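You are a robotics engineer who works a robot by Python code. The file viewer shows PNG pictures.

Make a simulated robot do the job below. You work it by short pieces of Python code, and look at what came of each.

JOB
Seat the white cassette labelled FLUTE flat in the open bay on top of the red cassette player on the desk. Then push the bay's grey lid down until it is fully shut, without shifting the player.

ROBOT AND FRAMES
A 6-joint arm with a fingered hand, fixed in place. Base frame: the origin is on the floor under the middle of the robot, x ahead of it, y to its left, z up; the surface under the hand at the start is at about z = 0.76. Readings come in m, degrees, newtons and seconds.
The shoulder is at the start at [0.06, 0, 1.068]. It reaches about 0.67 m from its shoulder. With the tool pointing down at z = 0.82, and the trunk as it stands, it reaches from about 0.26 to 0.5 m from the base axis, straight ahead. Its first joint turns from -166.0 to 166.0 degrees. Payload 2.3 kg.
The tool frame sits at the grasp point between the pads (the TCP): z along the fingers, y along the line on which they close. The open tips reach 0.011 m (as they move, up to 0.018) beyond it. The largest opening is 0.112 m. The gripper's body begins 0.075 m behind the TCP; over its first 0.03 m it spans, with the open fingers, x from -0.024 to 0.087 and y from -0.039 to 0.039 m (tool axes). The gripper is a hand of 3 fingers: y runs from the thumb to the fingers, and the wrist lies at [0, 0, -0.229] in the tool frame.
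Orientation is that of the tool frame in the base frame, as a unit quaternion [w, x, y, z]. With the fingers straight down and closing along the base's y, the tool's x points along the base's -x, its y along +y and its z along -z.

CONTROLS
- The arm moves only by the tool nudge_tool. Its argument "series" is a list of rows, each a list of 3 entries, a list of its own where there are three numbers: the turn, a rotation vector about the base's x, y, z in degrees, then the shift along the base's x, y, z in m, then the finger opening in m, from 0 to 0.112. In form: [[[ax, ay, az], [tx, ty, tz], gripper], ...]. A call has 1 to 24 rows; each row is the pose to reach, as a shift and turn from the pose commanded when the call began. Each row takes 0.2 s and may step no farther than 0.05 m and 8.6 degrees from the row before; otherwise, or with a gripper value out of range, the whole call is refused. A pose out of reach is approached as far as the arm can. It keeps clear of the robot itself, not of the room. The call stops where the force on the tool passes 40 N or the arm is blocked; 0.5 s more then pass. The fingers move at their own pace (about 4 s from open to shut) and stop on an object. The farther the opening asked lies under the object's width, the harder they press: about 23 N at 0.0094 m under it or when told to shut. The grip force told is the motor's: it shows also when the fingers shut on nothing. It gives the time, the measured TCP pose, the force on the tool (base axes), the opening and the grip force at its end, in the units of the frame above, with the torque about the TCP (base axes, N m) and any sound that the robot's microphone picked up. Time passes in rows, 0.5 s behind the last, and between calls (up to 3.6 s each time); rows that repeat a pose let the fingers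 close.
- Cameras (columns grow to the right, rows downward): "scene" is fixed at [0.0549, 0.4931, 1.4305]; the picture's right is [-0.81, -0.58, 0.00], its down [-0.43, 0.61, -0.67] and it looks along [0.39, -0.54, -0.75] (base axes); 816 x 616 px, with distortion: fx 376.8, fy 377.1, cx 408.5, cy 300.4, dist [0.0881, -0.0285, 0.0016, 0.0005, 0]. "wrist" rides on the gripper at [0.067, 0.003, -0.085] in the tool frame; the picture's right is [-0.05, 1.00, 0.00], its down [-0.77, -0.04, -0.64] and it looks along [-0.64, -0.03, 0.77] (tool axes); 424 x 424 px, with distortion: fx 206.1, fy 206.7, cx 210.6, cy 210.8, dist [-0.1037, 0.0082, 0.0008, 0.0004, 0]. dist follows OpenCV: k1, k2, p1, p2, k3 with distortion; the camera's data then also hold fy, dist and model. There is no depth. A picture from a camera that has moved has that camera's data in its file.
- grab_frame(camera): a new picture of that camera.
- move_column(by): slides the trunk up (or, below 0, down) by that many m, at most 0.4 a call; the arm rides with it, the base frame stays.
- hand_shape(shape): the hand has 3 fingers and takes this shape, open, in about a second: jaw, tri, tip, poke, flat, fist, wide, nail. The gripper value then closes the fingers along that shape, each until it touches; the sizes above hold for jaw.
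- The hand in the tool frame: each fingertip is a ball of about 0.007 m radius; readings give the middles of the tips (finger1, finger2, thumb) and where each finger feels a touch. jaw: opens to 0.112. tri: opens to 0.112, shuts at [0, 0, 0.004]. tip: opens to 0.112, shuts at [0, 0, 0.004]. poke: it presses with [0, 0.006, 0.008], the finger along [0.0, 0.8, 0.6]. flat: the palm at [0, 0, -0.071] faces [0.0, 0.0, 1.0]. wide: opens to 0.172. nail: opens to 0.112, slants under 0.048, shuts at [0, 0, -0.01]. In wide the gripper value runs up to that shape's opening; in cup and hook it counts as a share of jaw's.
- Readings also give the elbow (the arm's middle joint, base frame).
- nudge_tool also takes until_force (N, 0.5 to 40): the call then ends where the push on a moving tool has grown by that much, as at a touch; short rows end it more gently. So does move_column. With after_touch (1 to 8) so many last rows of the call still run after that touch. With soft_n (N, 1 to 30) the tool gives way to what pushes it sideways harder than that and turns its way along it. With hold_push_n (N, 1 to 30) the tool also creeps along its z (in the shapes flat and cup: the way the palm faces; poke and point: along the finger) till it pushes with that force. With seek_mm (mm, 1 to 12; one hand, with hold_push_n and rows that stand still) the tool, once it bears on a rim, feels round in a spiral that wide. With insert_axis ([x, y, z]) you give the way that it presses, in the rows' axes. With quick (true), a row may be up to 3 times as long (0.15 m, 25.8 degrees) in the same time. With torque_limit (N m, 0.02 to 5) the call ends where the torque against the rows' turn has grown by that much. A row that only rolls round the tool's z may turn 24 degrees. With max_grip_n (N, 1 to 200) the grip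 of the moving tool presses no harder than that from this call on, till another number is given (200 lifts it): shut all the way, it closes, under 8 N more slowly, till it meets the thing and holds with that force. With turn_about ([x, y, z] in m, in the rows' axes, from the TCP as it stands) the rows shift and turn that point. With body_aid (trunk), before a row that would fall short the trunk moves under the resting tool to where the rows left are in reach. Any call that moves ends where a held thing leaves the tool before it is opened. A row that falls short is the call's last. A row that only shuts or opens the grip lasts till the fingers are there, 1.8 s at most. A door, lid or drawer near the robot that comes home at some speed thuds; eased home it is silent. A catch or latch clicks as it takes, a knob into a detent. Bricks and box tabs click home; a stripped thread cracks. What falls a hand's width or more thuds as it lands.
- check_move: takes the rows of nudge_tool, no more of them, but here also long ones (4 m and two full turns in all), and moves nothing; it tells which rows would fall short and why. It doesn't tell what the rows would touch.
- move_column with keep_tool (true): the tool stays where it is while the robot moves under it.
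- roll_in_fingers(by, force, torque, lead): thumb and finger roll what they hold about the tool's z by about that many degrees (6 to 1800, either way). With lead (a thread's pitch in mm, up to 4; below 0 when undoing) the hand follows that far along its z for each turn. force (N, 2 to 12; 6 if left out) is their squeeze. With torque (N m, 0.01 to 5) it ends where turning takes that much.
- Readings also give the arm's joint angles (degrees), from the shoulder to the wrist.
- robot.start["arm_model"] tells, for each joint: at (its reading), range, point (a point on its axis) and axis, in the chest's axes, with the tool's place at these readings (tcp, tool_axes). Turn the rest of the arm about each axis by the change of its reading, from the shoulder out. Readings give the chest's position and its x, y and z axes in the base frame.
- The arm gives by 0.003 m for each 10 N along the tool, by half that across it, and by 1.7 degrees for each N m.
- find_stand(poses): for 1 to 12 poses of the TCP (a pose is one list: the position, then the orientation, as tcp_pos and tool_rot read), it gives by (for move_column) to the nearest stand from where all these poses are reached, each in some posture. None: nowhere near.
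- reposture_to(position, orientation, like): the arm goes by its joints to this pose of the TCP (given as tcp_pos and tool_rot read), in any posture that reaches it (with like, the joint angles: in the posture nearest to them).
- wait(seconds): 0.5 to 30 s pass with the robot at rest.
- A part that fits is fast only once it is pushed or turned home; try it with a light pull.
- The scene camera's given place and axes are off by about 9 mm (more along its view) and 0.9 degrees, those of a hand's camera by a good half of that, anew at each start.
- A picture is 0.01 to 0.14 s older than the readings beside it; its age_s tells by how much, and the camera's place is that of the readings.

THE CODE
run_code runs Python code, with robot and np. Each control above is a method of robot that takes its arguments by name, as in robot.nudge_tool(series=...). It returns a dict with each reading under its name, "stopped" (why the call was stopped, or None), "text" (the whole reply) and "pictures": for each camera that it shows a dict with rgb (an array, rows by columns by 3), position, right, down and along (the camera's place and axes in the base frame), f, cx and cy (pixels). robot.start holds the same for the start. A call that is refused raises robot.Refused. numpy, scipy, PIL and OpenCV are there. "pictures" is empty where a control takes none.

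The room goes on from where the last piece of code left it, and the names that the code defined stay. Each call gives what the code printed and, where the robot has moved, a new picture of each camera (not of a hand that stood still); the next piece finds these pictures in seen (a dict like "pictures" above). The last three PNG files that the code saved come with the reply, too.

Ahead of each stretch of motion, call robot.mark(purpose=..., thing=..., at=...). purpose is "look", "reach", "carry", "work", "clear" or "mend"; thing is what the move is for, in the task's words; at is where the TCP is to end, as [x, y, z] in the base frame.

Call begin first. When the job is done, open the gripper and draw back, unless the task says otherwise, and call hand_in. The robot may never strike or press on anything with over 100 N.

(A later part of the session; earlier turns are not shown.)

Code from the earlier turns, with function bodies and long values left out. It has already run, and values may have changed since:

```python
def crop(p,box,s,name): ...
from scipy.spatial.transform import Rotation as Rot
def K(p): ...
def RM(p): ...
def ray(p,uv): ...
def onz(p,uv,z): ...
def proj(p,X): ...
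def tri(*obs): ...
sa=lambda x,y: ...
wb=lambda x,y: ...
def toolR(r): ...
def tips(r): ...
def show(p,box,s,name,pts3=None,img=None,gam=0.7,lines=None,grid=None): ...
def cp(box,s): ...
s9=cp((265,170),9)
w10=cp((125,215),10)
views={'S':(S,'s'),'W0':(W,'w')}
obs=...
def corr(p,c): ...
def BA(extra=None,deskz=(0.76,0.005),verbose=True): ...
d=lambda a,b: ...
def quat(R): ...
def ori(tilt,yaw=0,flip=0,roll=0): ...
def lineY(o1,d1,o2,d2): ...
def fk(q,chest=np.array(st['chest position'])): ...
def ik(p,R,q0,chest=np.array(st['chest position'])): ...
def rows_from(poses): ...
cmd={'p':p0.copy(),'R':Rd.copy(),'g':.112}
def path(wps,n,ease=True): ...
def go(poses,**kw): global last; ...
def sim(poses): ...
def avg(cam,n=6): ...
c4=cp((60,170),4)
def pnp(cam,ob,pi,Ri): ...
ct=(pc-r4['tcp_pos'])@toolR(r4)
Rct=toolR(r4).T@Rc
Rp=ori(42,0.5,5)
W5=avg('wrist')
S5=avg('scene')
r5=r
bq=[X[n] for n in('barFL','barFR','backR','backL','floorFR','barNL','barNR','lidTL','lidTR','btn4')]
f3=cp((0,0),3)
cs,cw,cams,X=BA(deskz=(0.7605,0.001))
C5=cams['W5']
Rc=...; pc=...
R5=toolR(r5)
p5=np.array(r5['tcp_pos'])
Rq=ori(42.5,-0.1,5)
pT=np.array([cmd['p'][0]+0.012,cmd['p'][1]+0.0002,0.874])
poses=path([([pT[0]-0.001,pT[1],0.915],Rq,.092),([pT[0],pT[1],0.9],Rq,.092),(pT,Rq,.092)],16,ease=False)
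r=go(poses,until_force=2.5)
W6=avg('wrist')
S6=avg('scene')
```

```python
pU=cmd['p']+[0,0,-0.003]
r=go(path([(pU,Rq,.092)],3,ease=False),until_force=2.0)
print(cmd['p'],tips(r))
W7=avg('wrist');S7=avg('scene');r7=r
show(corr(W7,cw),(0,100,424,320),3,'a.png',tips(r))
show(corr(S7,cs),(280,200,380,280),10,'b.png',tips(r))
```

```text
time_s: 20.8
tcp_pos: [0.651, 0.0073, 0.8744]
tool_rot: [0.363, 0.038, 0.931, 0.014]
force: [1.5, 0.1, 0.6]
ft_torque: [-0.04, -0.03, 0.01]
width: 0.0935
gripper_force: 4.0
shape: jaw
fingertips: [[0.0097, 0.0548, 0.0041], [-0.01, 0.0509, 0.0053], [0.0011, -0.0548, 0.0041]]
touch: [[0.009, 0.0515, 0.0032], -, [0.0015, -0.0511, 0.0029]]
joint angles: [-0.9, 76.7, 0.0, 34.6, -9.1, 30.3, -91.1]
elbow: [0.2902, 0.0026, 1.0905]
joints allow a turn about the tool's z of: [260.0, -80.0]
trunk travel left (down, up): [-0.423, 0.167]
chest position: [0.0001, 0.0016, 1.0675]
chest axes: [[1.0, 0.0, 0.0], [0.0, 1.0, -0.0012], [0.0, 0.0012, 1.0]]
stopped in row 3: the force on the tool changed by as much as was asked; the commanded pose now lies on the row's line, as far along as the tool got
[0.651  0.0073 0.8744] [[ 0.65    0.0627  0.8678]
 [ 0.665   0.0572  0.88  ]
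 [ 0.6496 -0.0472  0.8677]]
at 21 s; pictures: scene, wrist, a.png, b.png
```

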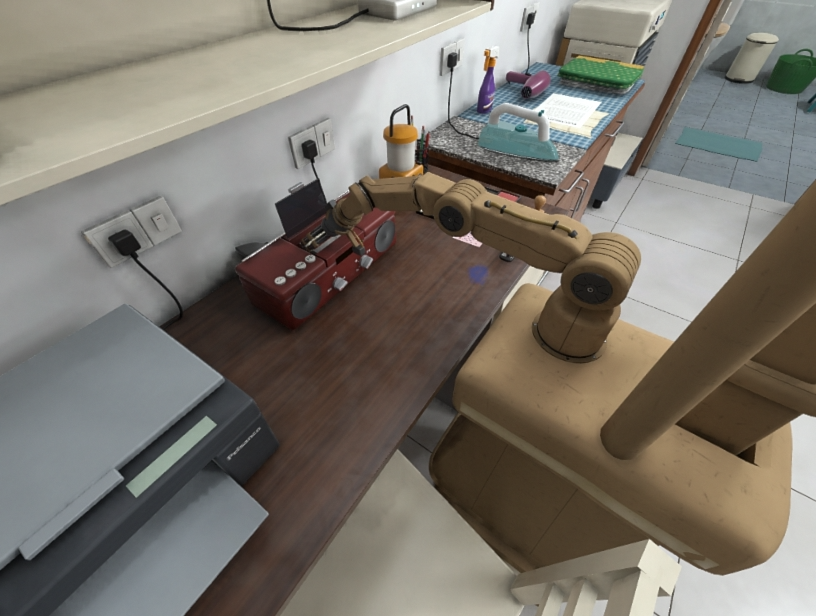

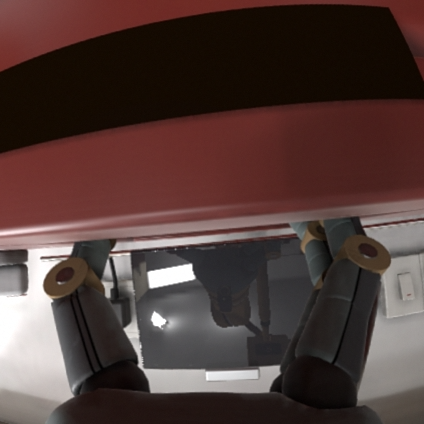

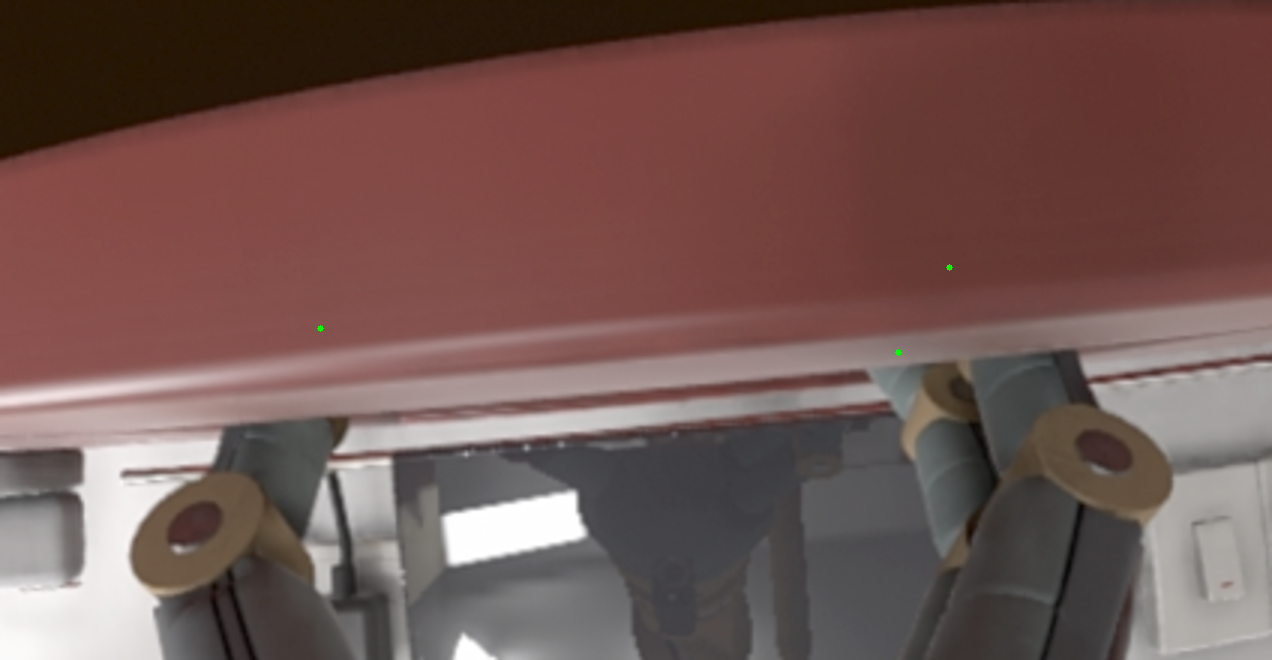

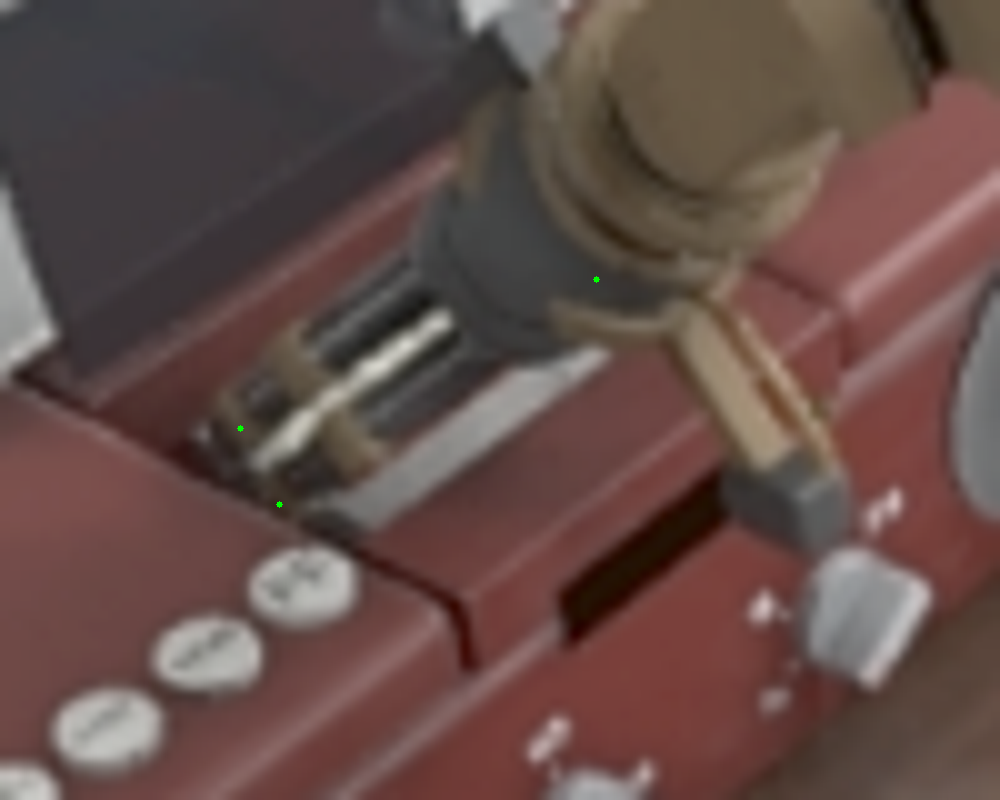

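```python
cmd.update(p=np.array([0.650,0.0092,0.8725]),R=Rq,g=.092)
p=cmd['p'].copy()
robot.mark(purpose='clear',thing='white cassette labelled FLUTE',at=[0.635,0.004,0.96])
poses=[(p,Rq,.102),(p,Rq,.102),(p+[0,0,.004],Rq,.102),(p+[0,0,.011],Rq,.102),(p+[-.001,0,.02],Rq,.102),(p+[-.003,0,.032],Rq,.102),
 (p+[-.006,-.001,.048],ori(43,-0.5,3),.102),(p+[-.010,-.002,.065],ori(44,-1,-2),.102),(p+[-.013,-.004,.079],ori(45,-1.5,-7),.102),(p+[-.015,-.005,.0875],ori(45.5,-2,-10),.102)]
r=go(poses)
print(cmd['p'],tips(r),np.degrees(Rot.from_matrix(toolR(r)@cmd['R'].T).as_rotvec()))
W8=avg('wrist');S8=avg('scene');r8=r
bq=[X[n] for n in('barFL','barFR','backR','backL','floorFR','barNL','barNR','lidTL','lidTR','btn4','tabL','tabR')]
show(corr(W8,cw),(0,0,424,320),3,'a.png',bq)
show(corr(S8,cs),(250,150,410,290),7,'b.png',bq)
```

```text
time_s: 24.0
tcp_pos: [0.6372, 0.0029, 0.9614]
tool_rot: [0.384, -0.064, 0.92, -0.042]
force: [0.3, 0.1, -0.1]
ft_torque: [-0.03, -0.02, -0.02]
width: 0.1011
gripper_force: 0.0
shape: jaw
fingertips: [[0.0096, 0.0582, 0.0033], [-0.0102, 0.0574, 0.0041], [-0.0003, -0.0592, 0.0032]]
joint angles: [-1.1, 55.8, 0.0, 55.7, -12.6, 26.9, -99.3]
elbow: [0.2638, 0.0033, 1.1729]
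joints allow a turn about the tool's z of: [270.0, -70.0]
trunk travel left (down, up): [-0.423, 0.167]
chest position: [0.0, 0.0016, 1.0675]
chest axes: [[1.0, 0.0, 0.0001], [0.0, 1.0, -0.0012], [-0.0001, 0.0012, 1.0]]
[0.635  0.0042 0.96  ] [[ 0.6279  0.0589  0.945 ]
 [ 0.6423  0.061   0.9584]
 [ 0.6448 -0.0557  0.9669]] [-0.156   0.0513 -0.1074]
at 24 s; pictures: scene, wrist, a.png, b.png
```

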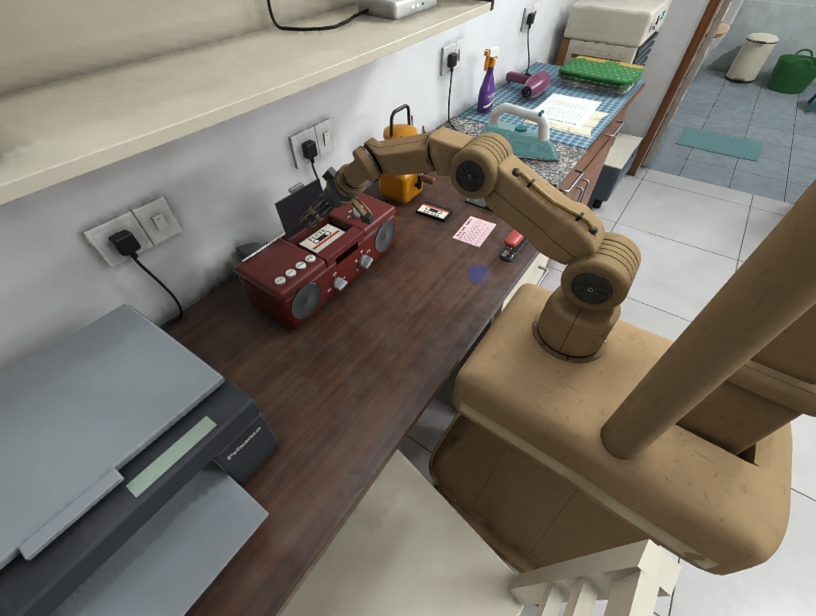

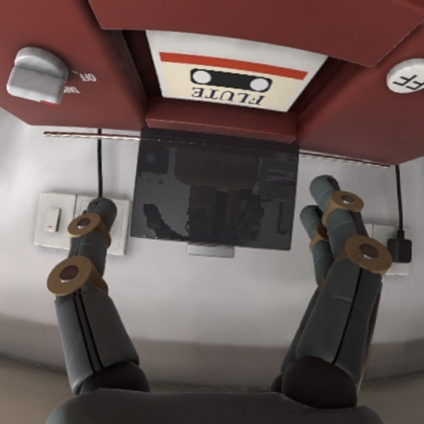

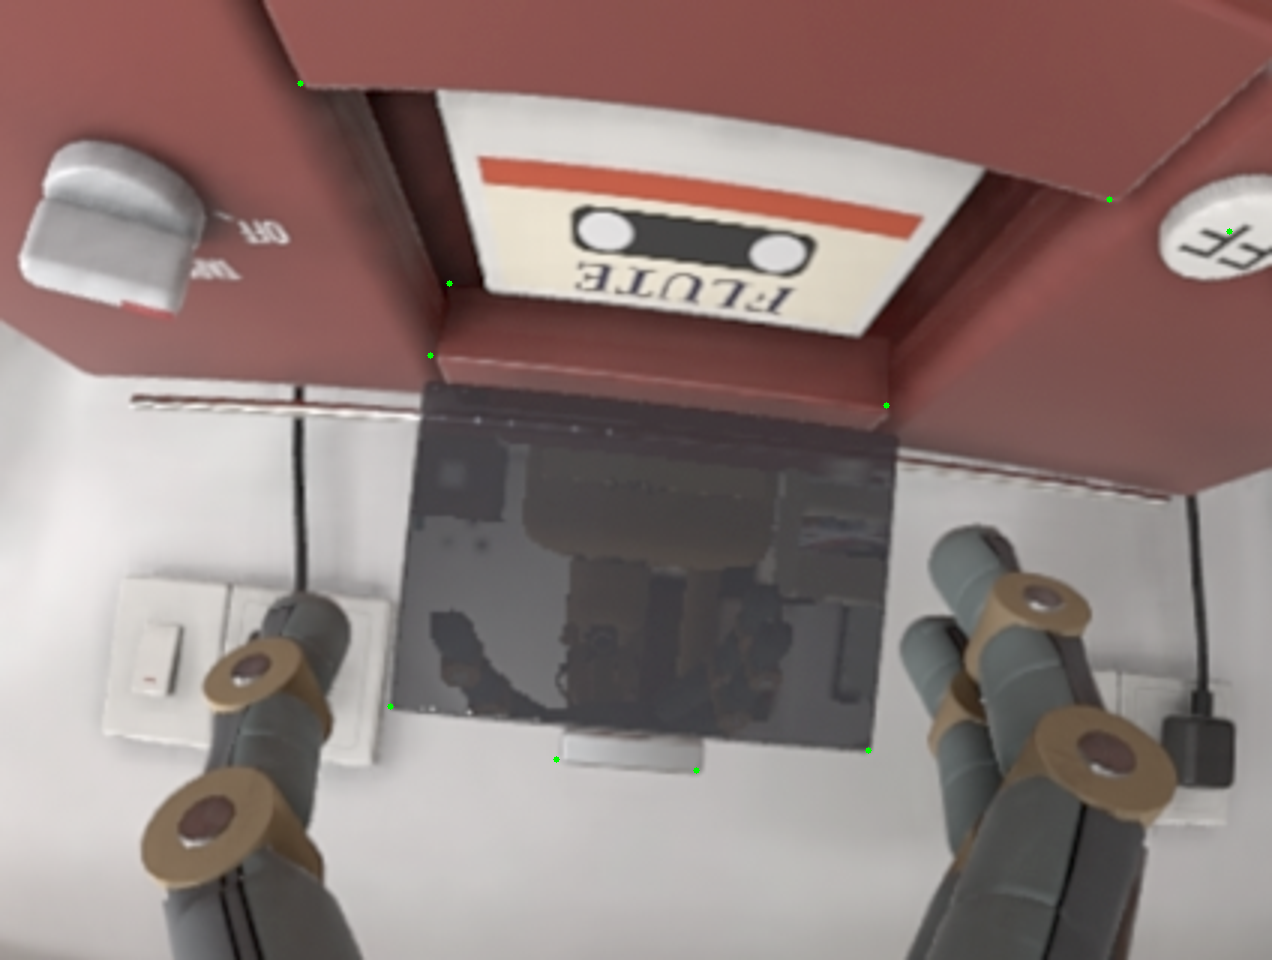

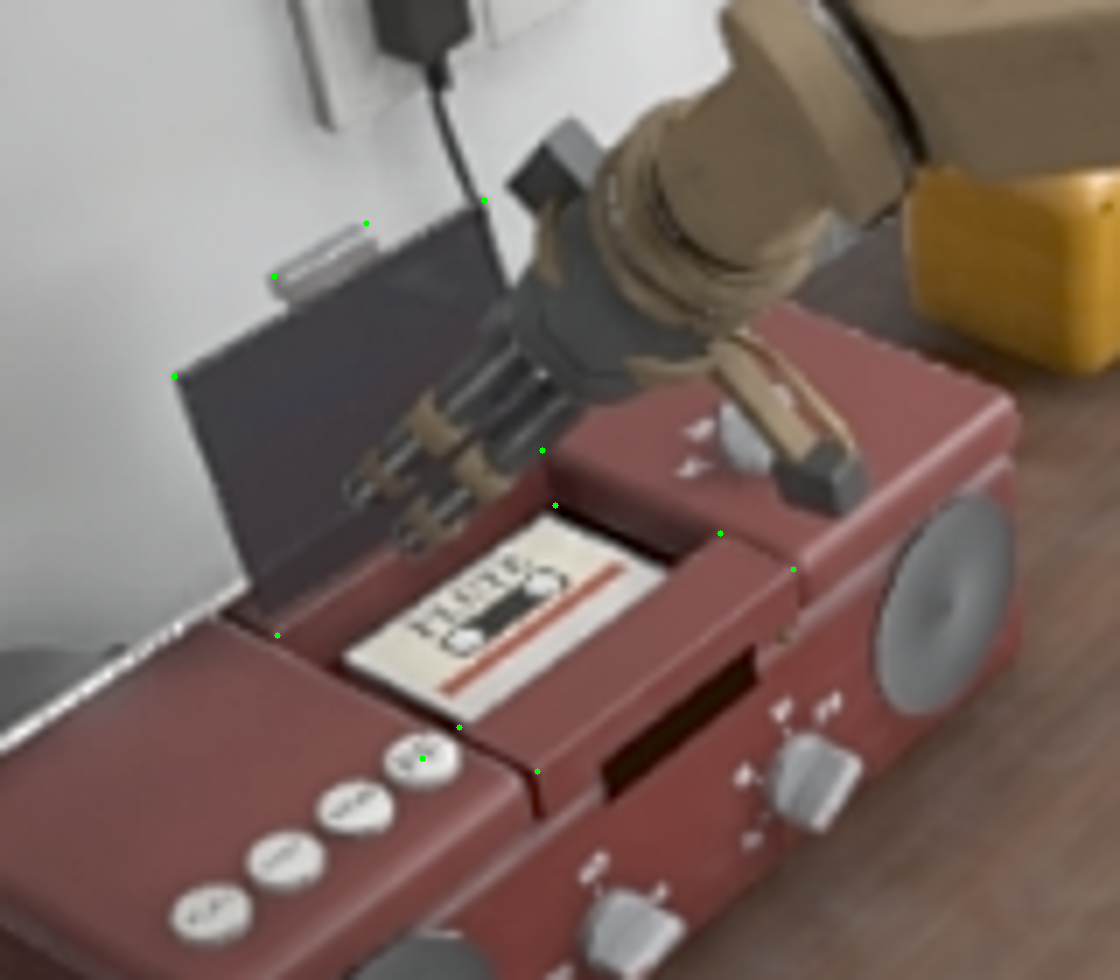

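```python
views['W8']=(W8,'w');views['W6']=(W6,'w')
for n,u in {'barFL':f3(1119,203),'barFR':f3(305,87),'backR':f3(436,357),'backL':f3(889,408),'floorFR':f3(447,288),'lidTR':f3(389,709),'lidTL':f3(872,750),'tabL':f3(702,772),'tabR':f3(561,764)}.items(): obs[n]['W8']=u
obs['lidTR']['W6']=(141.5,367.5)
g7=cp((250,150),7);h3=cp((0,100),3)
obs['lidBR']={'W8':f3(425,381),'W6':h3(391,450)}
obs['lidBL']={'W8':f3(899,435),'S':g7(266,616),'W0':w10(722,522)}
cs,cw,cams,X=BA(deskz=(0.7605,0.001),verbose=False)
for n in('lidTL','lidTR','lidBL','lidBR','tabL','tabR','backL','backR','barFL','barFR','floorFR'): print(n,X[n],[round(float(np.linalg.norm(proj(cams[v],X[n])[0]-u)),1) for v,u in obs[n].items()])
for n,a,b in(('cFL',f3(860,337),g7(340,659)),('cFR',f3(486,291),g7(550,514)),('hubL',f3(776,253),g7(467,637)),('hubR',f3(605,231),g7(543,583)),('stripeNL',f3(924,219),g7(448,696)),('stripeNR',f3(477,157),g7(627,569))):
    print(n,*tri((cams['W8'],a),(cams['S'],b)))
robot.mark(purpose='reach',thing="the bay's grey lid",at=[0.715,-0.03,0.975])
r=robot.hand_shape(shape='poke');last=r;print(r['text'])
W9=avg('wrist');S9=avg('scene');r9=r
show(corr(W9,cw),(0,100,424,424),3,'a.png',tips(r))
show(corr(S9,cs),(270,150,390,250),9,'b.png',tips(r))
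```

```text
lidTL [0.702  0.0776 0.9815] [0.4, 0.3, 0.2, 0.4]
lidTR [ 0.7009 -0.0568  0.982 ] [0.9, 0.4, 0.1, 1.1, 0.4, 0.6]
lidBL [0.6935 0.0766 0.8919] [0.1, 0.5, 0.2]
lidBR [ 0.6962 -0.0577  0.8914] [0.3, 0.3]
tabL [0.7057 0.0298 0.9919] [0.9, 0.2, 0.5, 0.7, 0.5]
tabR [ 0.7052 -0.0096  0.9926] [0.9, 0.2, 0.8, 0.3, 0.4]
backL [0.6945 0.0741 0.8834] [0.3, 0.3, 0.6, 0.3]
backR [ 0.6961 -0.0562  0.884 ] [0.2, 0.5, 0.5, 0.4]
barFL [0.6087 0.074  0.885 ] [0.6, 0.5, 0.3, 0.6]
barFR [ 0.6104 -0.0559  0.884 ] [0.1, 0.2, 0.2, 0.2]
floorFR [ 0.6964 -0.0559  0.8614] [0.7, 0.1, 0.7, 0.7]
cFL [0.6835 0.0601 0.8694] [0.0003, 0.0003]
cFR [ 0.6804 -0.0406  0.8721] [0.0001, 0.0001]
hubL [0.6543 0.0281 0.8715] [0.0001, 0.0001]
hubR [ 0.6552 -0.0101  0.8708] [0.0, 0.0]
stripeNL [0.6374 0.0544 0.8709] [0.0001, 0.0001]
stripeNR [ 0.6402 -0.0365  0.8679] [0.0003, 0.0003]
time_s: 25.6
tcp_pos: [0.6374, 0.003, 0.9611]
tool_rot: [0.384, -0.064, 0.92, -0.04]
force: [0.2, -0.5, 0.6]
ft_torque: [-0.04, 0.0, 0.01]
width: 0.0
gripper_force: 0.0
shape: poke
fingertips: [[0.0102, 0.0124, -0.0164], [-0.0102, 0.0122, -0.0166], [0.0002, 0.0231, -0.0119]]
joint angles: [-1.1, 55.9, 0.0, 55.6, -12.6, 27.0, -99.2]
elbow: [0.2666, 0.0031, 1.1675]
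trunk travel left (down, up): [-0.423, 0.167]
chest position: [0.0002, 0.0016, 1.0675]
chest axes: [[1.0, 0.0, 0.0], [0.0, 1.0, -0.0012], [0.0, 0.0012, 1.0]]
at 26 s; pictures: scene, wrist, a.png, b.png
```

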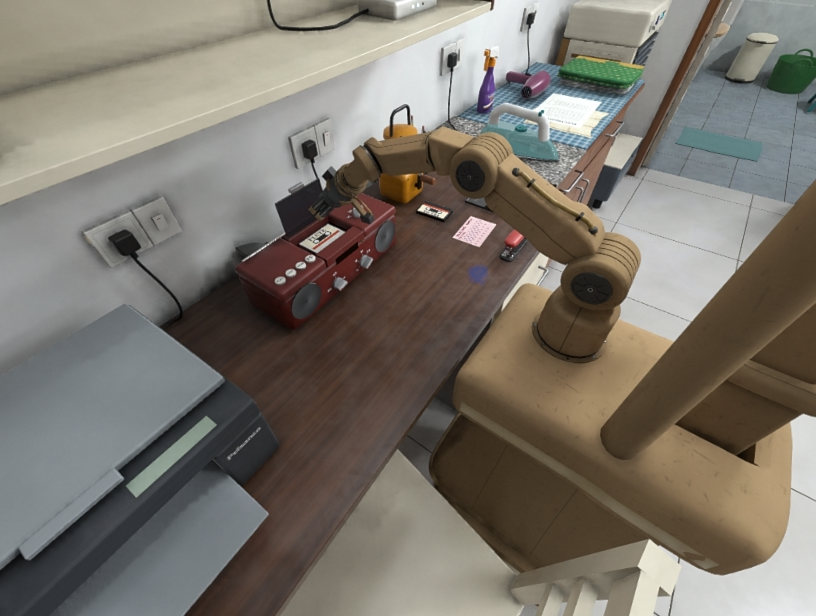

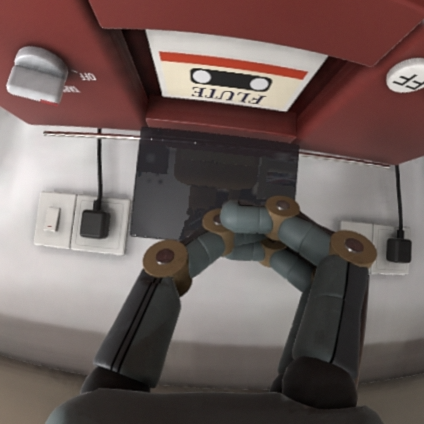

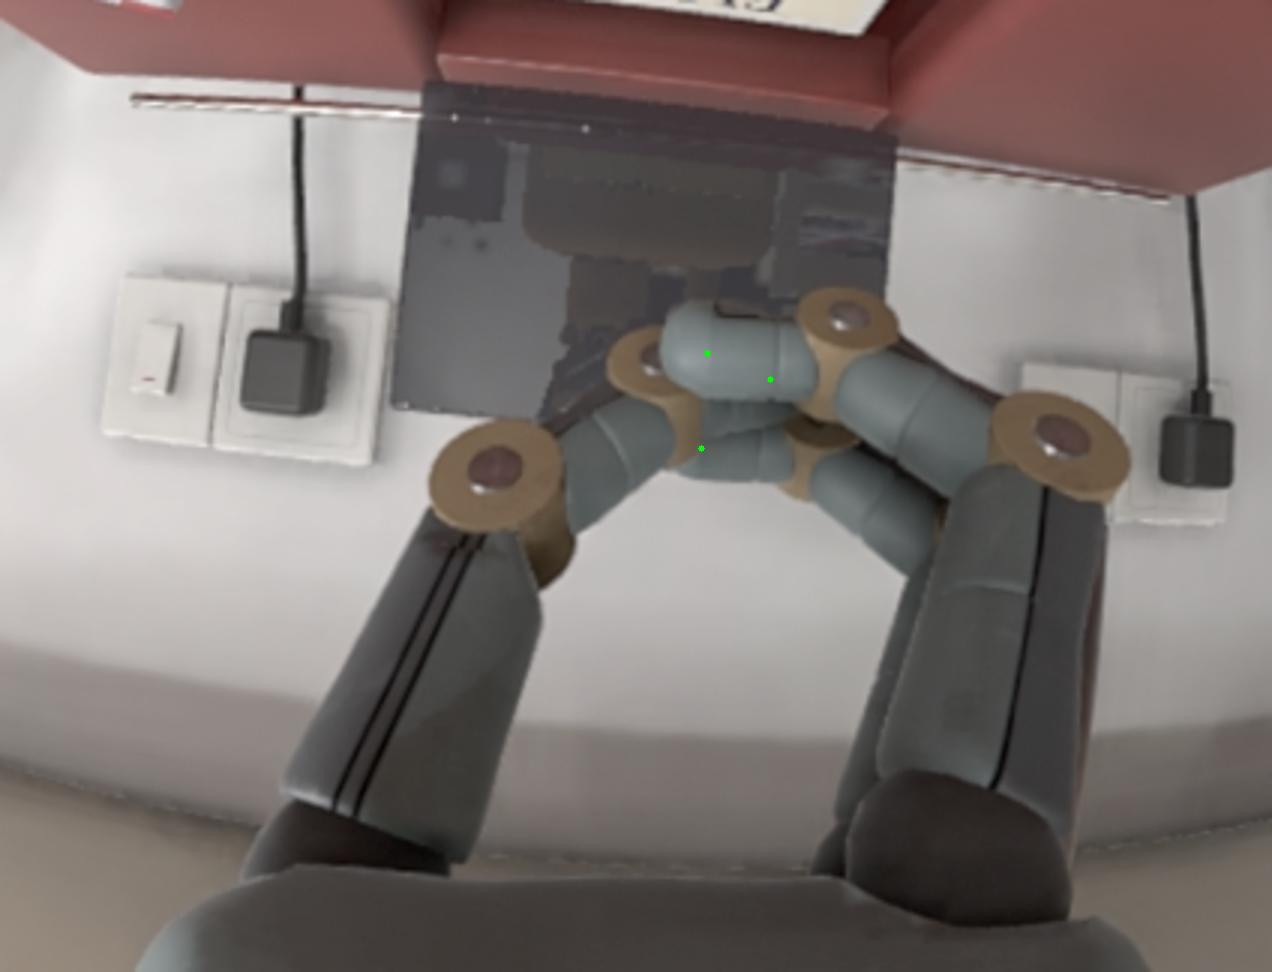

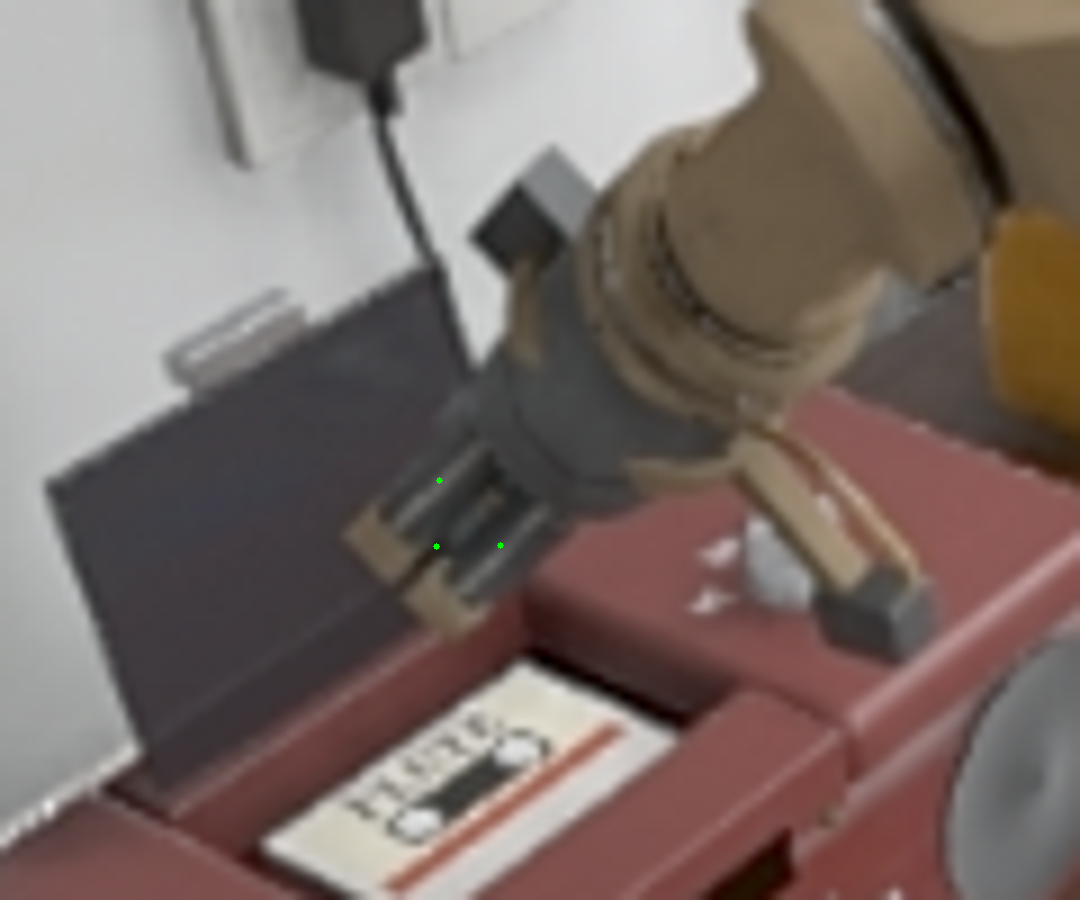

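```python
cmd['g']=.112
poses=path([([0.665,-0.015,1.003],ori(58,-6,-22),.112)],6)
sim(poses)
r=go(poses)
print(cmd['p'],tips(r),np.degrees(Rot.from_matrix(toolR(r)@cmd['R'].T).as_rotvec()))
W9=avg('wrist');S9=avg('scene');r9=r
show(corr(W9,cw),(0,60,424,384),3,'a.png',tips(r))
show(corr(S9,cs),(260,130,400,250),8,'b.png',tips(r))
```

```text
[0.6379 0.0023 0.9642] [ -1.  55.   0.  58. -14.  24. -97.] 0.0 0.112
[ 0.6433 -0.0011  0.9719] [ -1.  55.   0.  58. -17.  22. -95.] 0.0 0.112
[ 0.65   -0.0054  0.9815] [ -1.  54.   0.  58. -21.  19. -92.] 0.0 0.112
[ 0.6567 -0.0097  0.9911] [ -1.  54.   0.  58. -25.  17. -89.] 0.0 0.112
[ 0.6621 -0.0131  0.9988] [ -1.  55.   0.  57. -30.  15. -85.] 0.0 0.112
[ 0.665 -0.015  1.003] [ -1.  55.   0.  57. -33.  14. -83.] 0.0 0.112
every row is in reach
fingertips at the last pose, as now bent (base frame): [[0.646, -0.007, 1.002], [0.657, 0.0, 1.017], [0.654, 0.006, 1.004]]
time_s: 27.3
tcp_pos: [0.666, -0.0168, 1.0044]
tool_rot: [0.468, -0.122, 0.868, -0.116]
force: [0.1, 0.2, 0.1]
ft_torque: [0.01, 0.02, 0.01]
width: 0.0
gripper_force: 0.0
shape: poke
fingertips: [[0.0096, 0.0113, -0.0272], [-0.0101, 0.0107, -0.0284], [0.0, -0.0004, 0.0027]]
joint angles: [-0.4, 55.6, 0.0, 54.7, -27.6, 15.4, -89.2]
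elbow: [0.2661, 0.0007, 1.1707]
joints allow a turn about the tool's z of: [260.0, -90.0]
trunk travel left (down, up): [-0.423, 0.167]
chest position: [0.0002, 0.0015, 1.0675]
chest axes: [[1.0, 0.0, -0.0001], [0.0, 1.0, -0.0011], [0.0001, 0.0011, 1.0]]
[ 0.665 -0.015  1.003] [[ 0.6369 -0.0068  1.0079]
 [ 0.6464 -0.001   1.0241]
 [ 0.6683 -0.0174  1.0031]] [0.1045 0.3626 0.038 ]
at 27 s; pictures: scene, wrist, a.png, b.png
```

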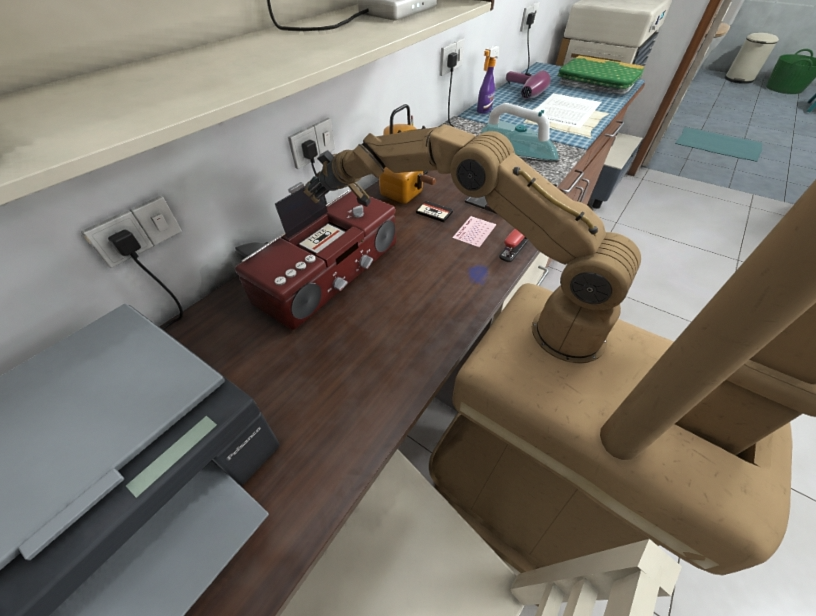

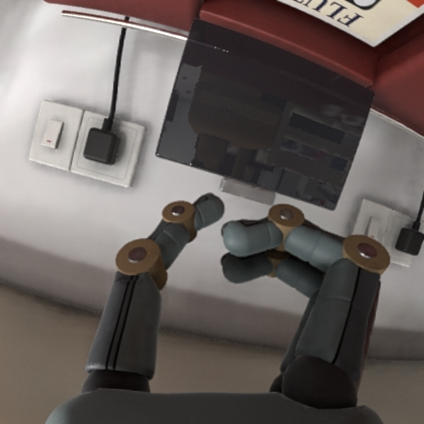

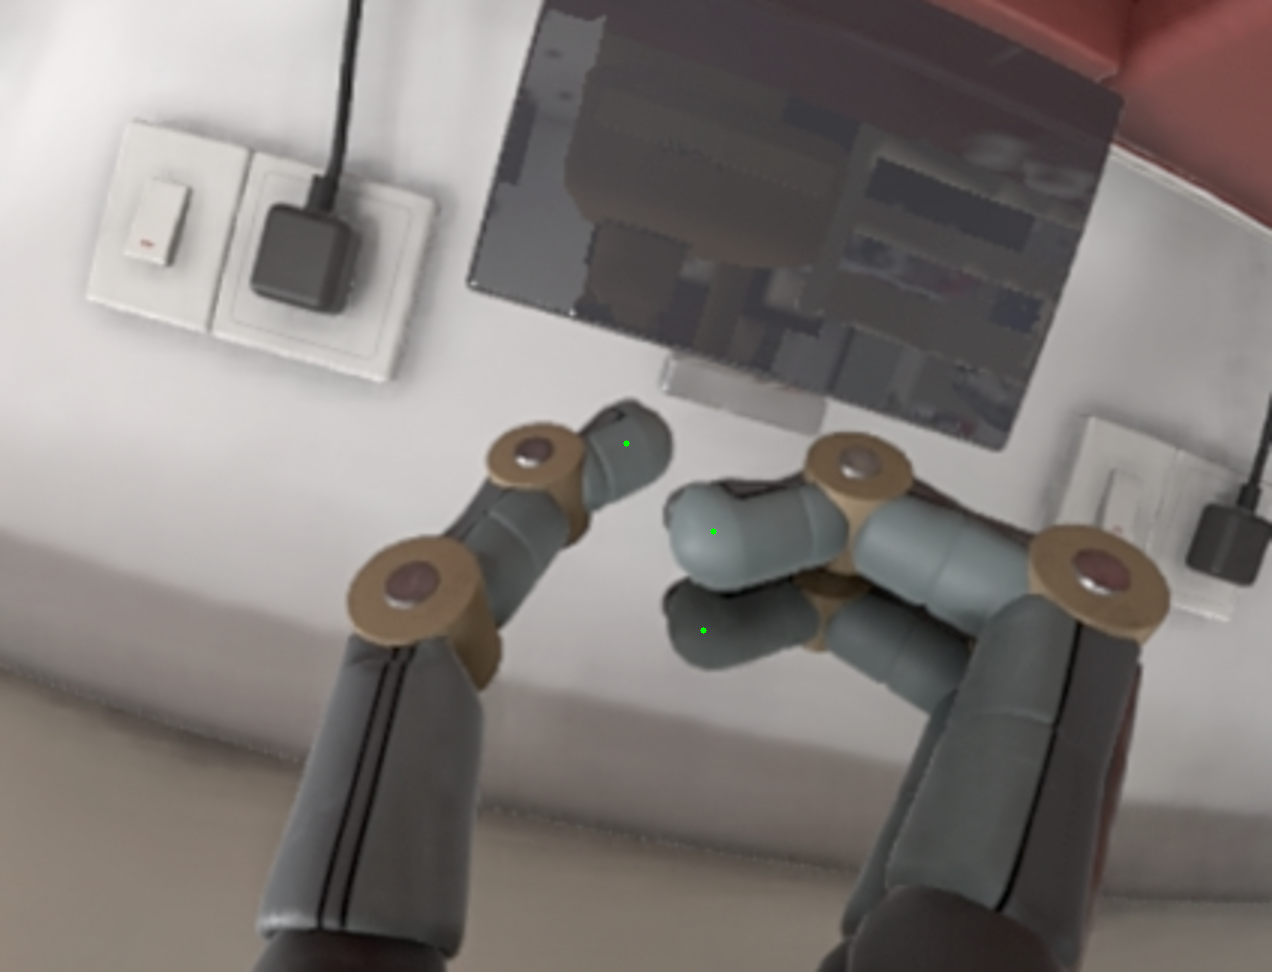

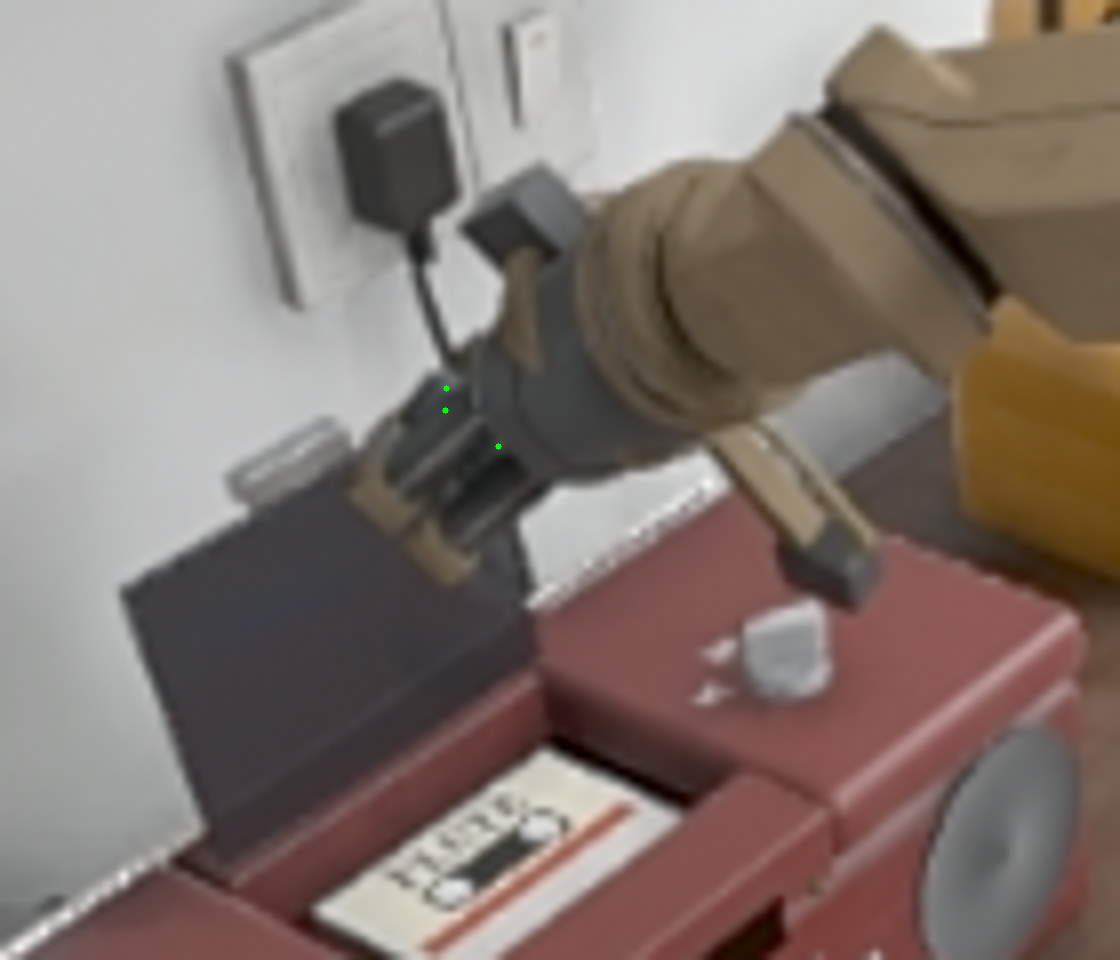

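```python
k3=cp((0,60),3)
views['W9']=(W9,'w')
for n,u in {'lidTR':k3(467,287),'lidTL':k3(1002,451),'lidBL':k3(1125,97),'tabR':k3(659,390),'tabL':k3(819,434),'sock3':k3(210,332)}.items(): obs[n]['W9']=u
cs,cw,cams,X=BA(deskz=(0.7605,0.001),verbose=False)
for n in('lidTL','lidTR','lidBL','lidBR','tabL','tabR','backL','backR','barFL','barFR','floorFR'): print(n,X[n],[round(float(np.linalg.norm(proj(cams[v],X[n])[0]-u)),1) for v,u in obs[n].items()])
R9=toolR(r9);p9=np.array(r9['tcp_pos']);KN={}
for n,u,xt in(('fd',k3(859,463),.0172),('fm',k3(1102,572),.018),('td',k3(534,451),.009),('tm',k3(412,584),.01)):
    o,dd=ray(corr(W9,cw),u);ot=(o-p9)@R9;dt=dd@R9;pt=ot+dt*(xt-ot[0])/dt[0];print(n,pt);KN[n]=pt
def chain(pts,rs,x):
    out=[]
    for (a,ra),(b,rb) in zip(list(zip(pts,rs))[:-1],list(zip(pts,rs))[1:]):
        for t in np.linspace(0,1,7): out.append([x,*(np.array(a)*(1-t)+np.array(b)*t),ra*(1-t)+rb*t])
    return np.array(out)
TH=chain([(-.0004,.003),KN['td'][1:],KN['tm'][1:],(-.025,-.075)],[.0075,.008,.01,.01],0)
FI=np.vstack([chain([(.011,-.0275),KN['fd'][1:],KN['fm'][1:],(.028,-.075)],[.0065,.008,.0095,.01],x) for x in(.01,-.01)])
HG=np.array([0.6965,0.0095,0.8915])
def boxd(P,lo,hi):
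    q=np.maximum(np.array(lo)-P,P-np.array(hi));return np.linalg.norm(np.maximum(q,0),axis=1)+np.minimum(q.max(1),0)
def lidax(phi):
    a=np.radians(phi);return np.array([[-np.cos(a),0,np.sin(a)],[0,1,0],[np.sin(a),0,np.cos(a)]])
def clear(p,R,phi,M):
    P=p+M[:,:3]@R.T;Q=(P-HG)@lidax(phi).T
    return [round(1000*float((v-M[:,3]).min()),1) for v in(boxd(Q,[0,-.067,-.002],[.091,.067,.002]),boxd(Q,[.088,-.02,.002],[.1015,.02,.008]),boxd(P,[.575,-.2,.76],[.72,.2,.884]))]
for tl in(68,72,76):
  for yw in(0,-6):
    for fl in(-20,-35,-50,-70):
        R=ori(tl,yw,fl);p=np.array([0.7195,0.008,0.991])-R@TH[0,:3]
        q,e=ik(p,R,np.array(last['joint angles']),np.array(last['chest position']))
        print(tl,yw,fl,clear(p,R,94,TH)[:2],clear(p,R,94,FI)[:2],q.round(0),e)
```

```text
lidTL [0.7024 0.0776 0.9818] [0.4, 0.2, 0.2, 0.6, 0.2]
lidTR [ 0.7016 -0.0571  0.9825] [1.2, 0.4, 0.1, 1.1, 0.3, 0.6, 0.5]
lidBL [0.6938 0.0768 0.892 ] [0.2, 0.4, 0.2, 0.1]
lidBR [ 0.6965 -0.0578  0.8914] [0.3, 0.3]
tabL [0.7042 0.0299 0.9917] [1.2, 0.5, 0.4, 0.9, 0.1, 0.6]
tabR [ 0.7051 -0.0096  0.9927] [0.9, 0.2, 0.8, 0.3, 0.5, 0.3]
backL [0.6945 0.0742 0.8836] [0.3, 0.3, 0.6, 0.3]
backR [ 0.6961 -0.0562  0.8842] [0.2, 0.5, 0.5, 0.3]
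barFL [0.6087 0.0741 0.8851] [0.6, 0.6, 0.3, 0.5]
barFR [ 0.6104 -0.0559  0.8841] [0.1, 0.2, 0.2, 0.2]
floorFR [ 0.6966 -0.0559  0.8615] [0.7, 0.1, 0.7, 0.8]
fd [ 0.0172  0.0293 -0.0238]
fm [ 0.018   0.0498 -0.0427]
td [ 0.009  -0.0134 -0.0098]
tm [ 0.01   -0.0248 -0.0349]
68 0 -20 [8.6, -3.4] [5.6, 8.3] [  -1.   79.    0.   19.   -8.   15. -109.] 0.0
68 0 -35 [9.4, -2.1] [6.1, 7.6] [  -1.   79.    0.   20.   -8.   15. -124.] 0.0
68 0 -50 [9.6, -1.4] [4.8, 8.8] [  -1.   79.    0.   20.   -8.   15. -139.] 0.0
68 0 -70 [9.6, -0.8] [7.0, 10.8] [  -1.   79.    0.   20.   -8.   15. -159.] 0.0
68 -6 -20 [8.3, -3.8] [2.8, 7.5] [ -4.  81.   0.  16. -37.  20. -81.] 1.8
68 -6 -35 [9.3, -2.4] [4.2, 6.1] [ -4.  81.   0.  16. -37.  20. -96.] 1.7
68 -6 -50 [9.6, -1.6] [2.0, 6.8] [  -4.   81.    0.   16.  -37.   20. -111.] 1.7
68 -6 -70 [9.6, -0.9] [4.9, 8.9] [  -4.   81.    0.   16.  -37.   20. -131.] 1.7
72 0 -20 [8.2, -3.9] [4.8, 7.9] [  -1.   74.    0.   34.   63.   -1. -172.] 0.1
72 0 -35 [9.3, -2.5] [4.8, 7.5] [  -1.   74.    0.   35.   48.   -2. -172.] 0.4
72 0 -50 [9.6, -1.8] [4.0, 8.6] [  -1.   74.    0.   34. -116.    1.  -24.] 0.0
72 0 -70 [9.6, -1.2] [6.0, 10.2] [  -1.   74.    0.   34. -118.    1.  -43.] 0.0
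72 -6 -20 [7.8, -4.3] [2.0, 6.8] [ -4.  76.   0.  30. -81.  11. -31.] 0.0
72 -6 -35 [9.0, -2.8] [2.6, 5.9] [ -4.  76.   0.  30. -82.  11. -46.] 0.0
72 -6 -50 [9.5, -2.0] [1.1, 6.7] [ -4.  76.   0.  30. -82.  11. -61.] 0.0
72 -6 -70 [9.6, -1.3] [3.7, 8.1] [ -4.  76.   0.  30. -82.  11. -80.] 0.0
76 0 -20 [7.7, -4.4] [3.8, 7.6] [  -1.   74.    0.   40.    9.  -11. -114.] 0.0
76 0 -35 [8.9, -3.0] [3.5, 7.5] [  -1.   74.    0.   40.    9.  -11. -128.] 0.0
76 0 -50 [9.4, -2.1] [3.3, 8.1] [  -1.   74.    0.   40.    9.  -11. -143.] 0.0
76 0 -70 [9.6, -1.6] [4.7, 9.4] [  -1.   74.    0.   40.    9.  -11. -163.] 0.0
76 -6 -20 [7.3, -4.7] [1.1, 6.3] [  -4.   75.    0.   37. -130.   14.   16.] 0.0
76 -6 -35 [8.7, -3.3] [1.0, 5.7] [  -4.   75.    0.   37. -131.   14.    2.] 0.0
76 -6 -50 [9.3, -2.4] [0.3, 6.3] [  -4.   75.    0.   37. -131.   14.  -13.] 0.0
76 -6 -70 [9.6, -1.7] [2.5, 7.4] [  -4.   75.    0.   37. -131.   14.  -33.] 0.0
at 27 s; pictures: none, as the robot has not moved
```

```python
off=np.array([0.0013,-0.0015,0.0012])
def tcp_for(c,R): return np.array(c)-R@TH[0,:3]-off
Rh=ori(69.5,-1,-62)
Ra=ori(65,-3,-45);Rb=ori(69,-1.5,-59)
poses=path([(tcp_for([0.696,0.0,1.008],Ra),Ra,.112),(tcp_for([0.716,0.007,1.005],Rb),Rb,.112),(tcp_for([0.7195,0.008,0.9905],Rh),Rh,.112)],14)
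sim(poses)
for p,R,g in poses: print(clear(p+off,R,94,TH),clear(p+off,R,94,FI))
def arcpose(phi,rho,n=0.0155):
    s=(94-phi)/94;R=ori(69.5+(40-69.5)*min(s,1),-1,-62)
    return tcp_for(HG+np.array([rho,-0.0015,n])@lidax(phi),R),R,.112
q=np.array([-1,77,0,25,-20,10,-140.])
for phi in np.linspace(94,0,10):
    p,R,g=arcpose(phi,np.interp(phi,[0,75,94],[.0935,.096,.1003]));q,e=ik(p,R,q)
    print(round(phi),p,clear(p+off,R,phi,TH),clear(p+off,R,phi,FI),q.round(0),e)
```

```text
[ 0.6661 -0.014   1.0035] [ -1.  55.   0.  57. -33.  13. -83.] 0.0 0.112
[ 0.6681 -0.0124  1.0044] [ -1.  55.   0.  57. -34.  12. -84.] 0.0 0.112
[ 0.6709 -0.0102  1.0053] [ -1.  56.   0.  56. -36.  12. -85.] 0.0 0.112
[ 0.6743 -0.0078  1.0062] [ -1.  57.   0.  55. -38.  11. -86.] 0.0 0.112
[ 0.6783 -0.0052  1.0069] [ -1.  58.   0.  54. -40.  10. -87.] 0.0 0.112
[ 0.6829 -0.0025  1.0075] [ -2.  59.   0.  53. -42.   9. -88.] 0.0 0.112
[ 0.6877 -0.      1.0077] [ -2.  60.   0.  51. -43.   8. -90.] 0.0 0.112
[0.6928 0.0023 1.0078] [ -2.  62.   0.  48. -44.   7. -93.] 0.0 0.112
[0.6982 0.0044 1.0076] [ -2.  64.   0.  45. -44.   7. -97.] 0.0 0.112
[0.7035 0.0062 1.0069] [  -2.   66.    0.   42.  -43.    7. -102.] 0.0 0.112
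[0.7081 0.0077 1.0059] [  -2.   69.    0.   38.  -38.    7. -110.] 0.0 0.112
[0.7116 0.0087 1.0046] [  -2.   71.    0.   35.  -32.    7. -119.] 0.0 0.112
[0.714  0.0094 0.9972] [  -2.   73.    0.   32.  -30.    7. -123.] 0.0 0.112
[0.7153 0.0097 0.99  ] [  -2.   75.    0.   30.  -29.    7. -125.] 0.0 0.112
every row is in reach
fingertips at the last pose, as now bent (base frame): [[0.685, 0.006, 0.987], [0.689, 0.023, 0.997], [0.72, 0.008, 0.992]]
[29.7, 30.0, 111.8] [53.2, 52.8, 107.6]
[28.6, 28.2, 112.7] [52.1, 51.6, 107.5]
[27.1, 25.8, 113.6] [50.4, 49.8, 106.9]
[25.2, 23.0, 114.6] [48.0, 47.4, 105.1]
[23.2, 19.8, 115.4] [44.9, 44.3, 102.9]
[21.2, 16.4, 116.0] [41.3, 40.6, 100.3]
[19.5, 13.0, 116.4] [37.1, 36.5, 97.6]
[18.4, 10.2, 116.5] [32.6, 32.0, 94.7]
[18.0, 8.1, 116.3] [27.5, 27.0, 91.7]
[17.8, 7.2, 115.7] [22.0, 21.8, 88.6]
[17.8, 6.6, 114.8] [17.0, 17.2, 85.7]
[17.9, 6.1, 113.6] [13.2, 13.8, 83.0]
[13.0, 1.1, 106.2] [7.6, 11.2, 74.8]
[9.4, -1.4, 99.0] [5.4, 9.5, 67.1]
94 [0.7147 0.0097 0.99  ] [8.9, -1.9, 99.0] [6.0, 10.1, 67.1] [  -2.   76.    0.   29.  -26.    7. -129.] 0.0
84 [0.6967 0.0097 0.9902] [7.7, -1.7, 99.1] [8.2, 10.0, 70.6] [ -2.  66.   0.  46. -57.   4. -95.] 0.0
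73 [0.6793 0.0097 0.9877] [6.9, -0.6, 96.3] [10.2, 9.3, 71.4] [ -2.  60.   0.  56. -64.   3. -88.] 0.0
63 [0.6623 0.0097 0.9835] [6.8, -0.0, 92.0] [13.4, 9.7, 70.8] [  -2.   55.    0.   63.  -52.    4. -100.] 0.0
52 [0.6464 0.0097 0.9764] [6.7, 0.0, 84.8] [17.2, 10.8, 67.2] [  -2.   52.    0.   68.  -38.    5. -115.] 0.0
42 [0.6322 0.0097 0.9666] [6.5, -0.0, 74.8] [21.1, 12.5, 61.1] [  -2.   50.    0.   72.  -28.    6. -126.] 0.0
31 [0.62   0.0097 0.9544] [6.5, 0.0, 62.4] [25.0, 14.9, 54.1] [  -2.   49.    0.   74.  -21.    8. -134.] 0.0
21 [0.6103 0.0097 0.9402] [6.4, 0.0, 48.1] [28.1, 17.2, 43.6] [  -2.   50.    0.   75.  -16.   10. -139.] 0.0
10 [0.6034 0.0097 0.9245] [6.3, -0.0, 32.3] [30.8, 18.9, 31.1] [  -2.   51.    0.   74.  -13.   14. -144.] 0.0
0 [0.5995 0.0097 0.9079] [6.2, -0.0, 15.5] [33.1, 21.1, 18.9] [  -2.   54.    0.   71.  -11.   18. -148.] 0.0
at 27 s; pictures: scene, wrist
```

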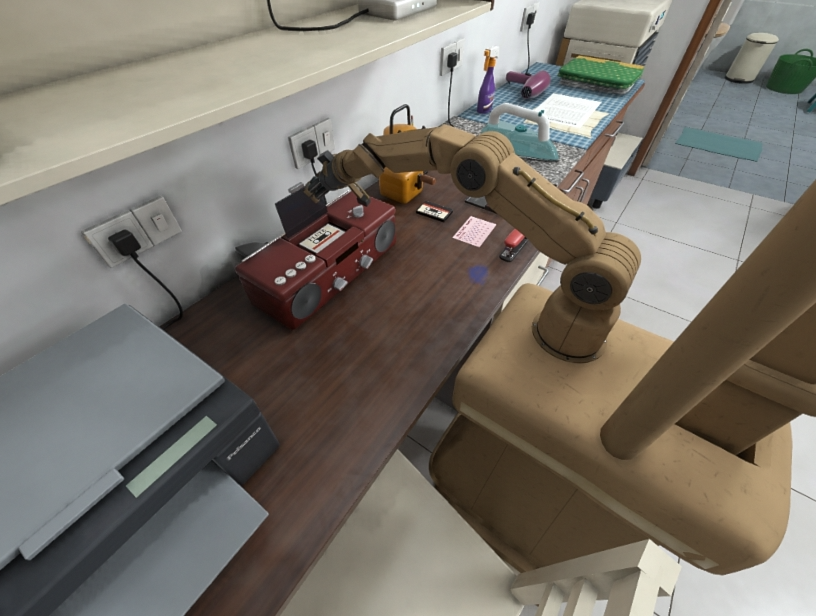

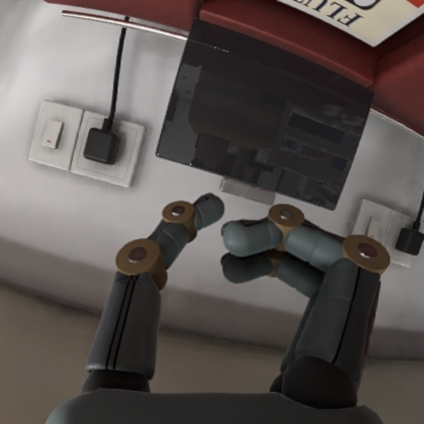

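```python
poses=path([(tcp_for([0.696,0.0,1.008],Ra),Ra,.112),(tcp_for([0.717,0.007,1.005],Rb),Rb,.112)],9,ease=False)
poses+=[(tcp_for(c,Rh),Rh,.112) for c in([0.7198,0.008,1.0005],[0.7203,0.008,0.995],[0.7203,0.008,0.9905])]
robot.mark(purpose='reach',thing="the bay's grey lid",at=poses[-1][0].tolist())
r=go(poses,until_force=3.5)
print(cmd['p'],tips(r),np.degrees(Rot.from_matrix(toolR(r)@cmd['R'].T).as_rotvec()))
W10=avg('wrist');S10=avg('scene');r10=r
lq=[X[n] for n in('lidTL','lidTR','lidBL','lidBR','tabL','tabR')]
show(corr(W10,cw),(100,20,424,320),3.5,'a.png',np.r_[tips(r),lq])
show(corr(S10,cs),(260,140,370,240),10,'b.png',np.r_[tips(r),lq])
```

```text
time_s: 30.6
tcp_pos: [0.7186, 0.009, 0.9918]
tool_rot: [0.486, -0.416, 0.709, -0.298]
force: [0.3, 0.1, 0.6]
ft_torque: [0.01, 0.0, 0.01]
width: 0.0
gripper_force: 0.1
shape: poke
fingertips: [[0.0101, 0.0086, -0.0279], [-0.0103, 0.01, -0.0281], [0.0006, 0.0002, 0.0034]]
joint angles: [-1.4, 79.4, 0.0, 21.0, -15.5, 12.1, -141.9]
elbow: [0.2891, 0.0047, 1.0838]
joints allow a turn about the tool's z of: [320.0, -30.0]
trunk travel left (down, up): [-0.423, 0.167]
chest position: [0.0003, 0.0016, 1.0675]
chest axes: [[1.0, 0.0, -0.0002], [0.0, 1.0, -0.0012], [0.0002, 0.0012, 1.0]]
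[0.7161 0.0097 0.99  ] [[0.6881 0.0047 0.99  ]
 [0.6912 0.0233 0.9979]
 [0.7216 0.0085 0.9902]] [ 0.0778  0.0152 -0.1424]
at 31 s; pictures: scene, wrist, a.png, b.png
```

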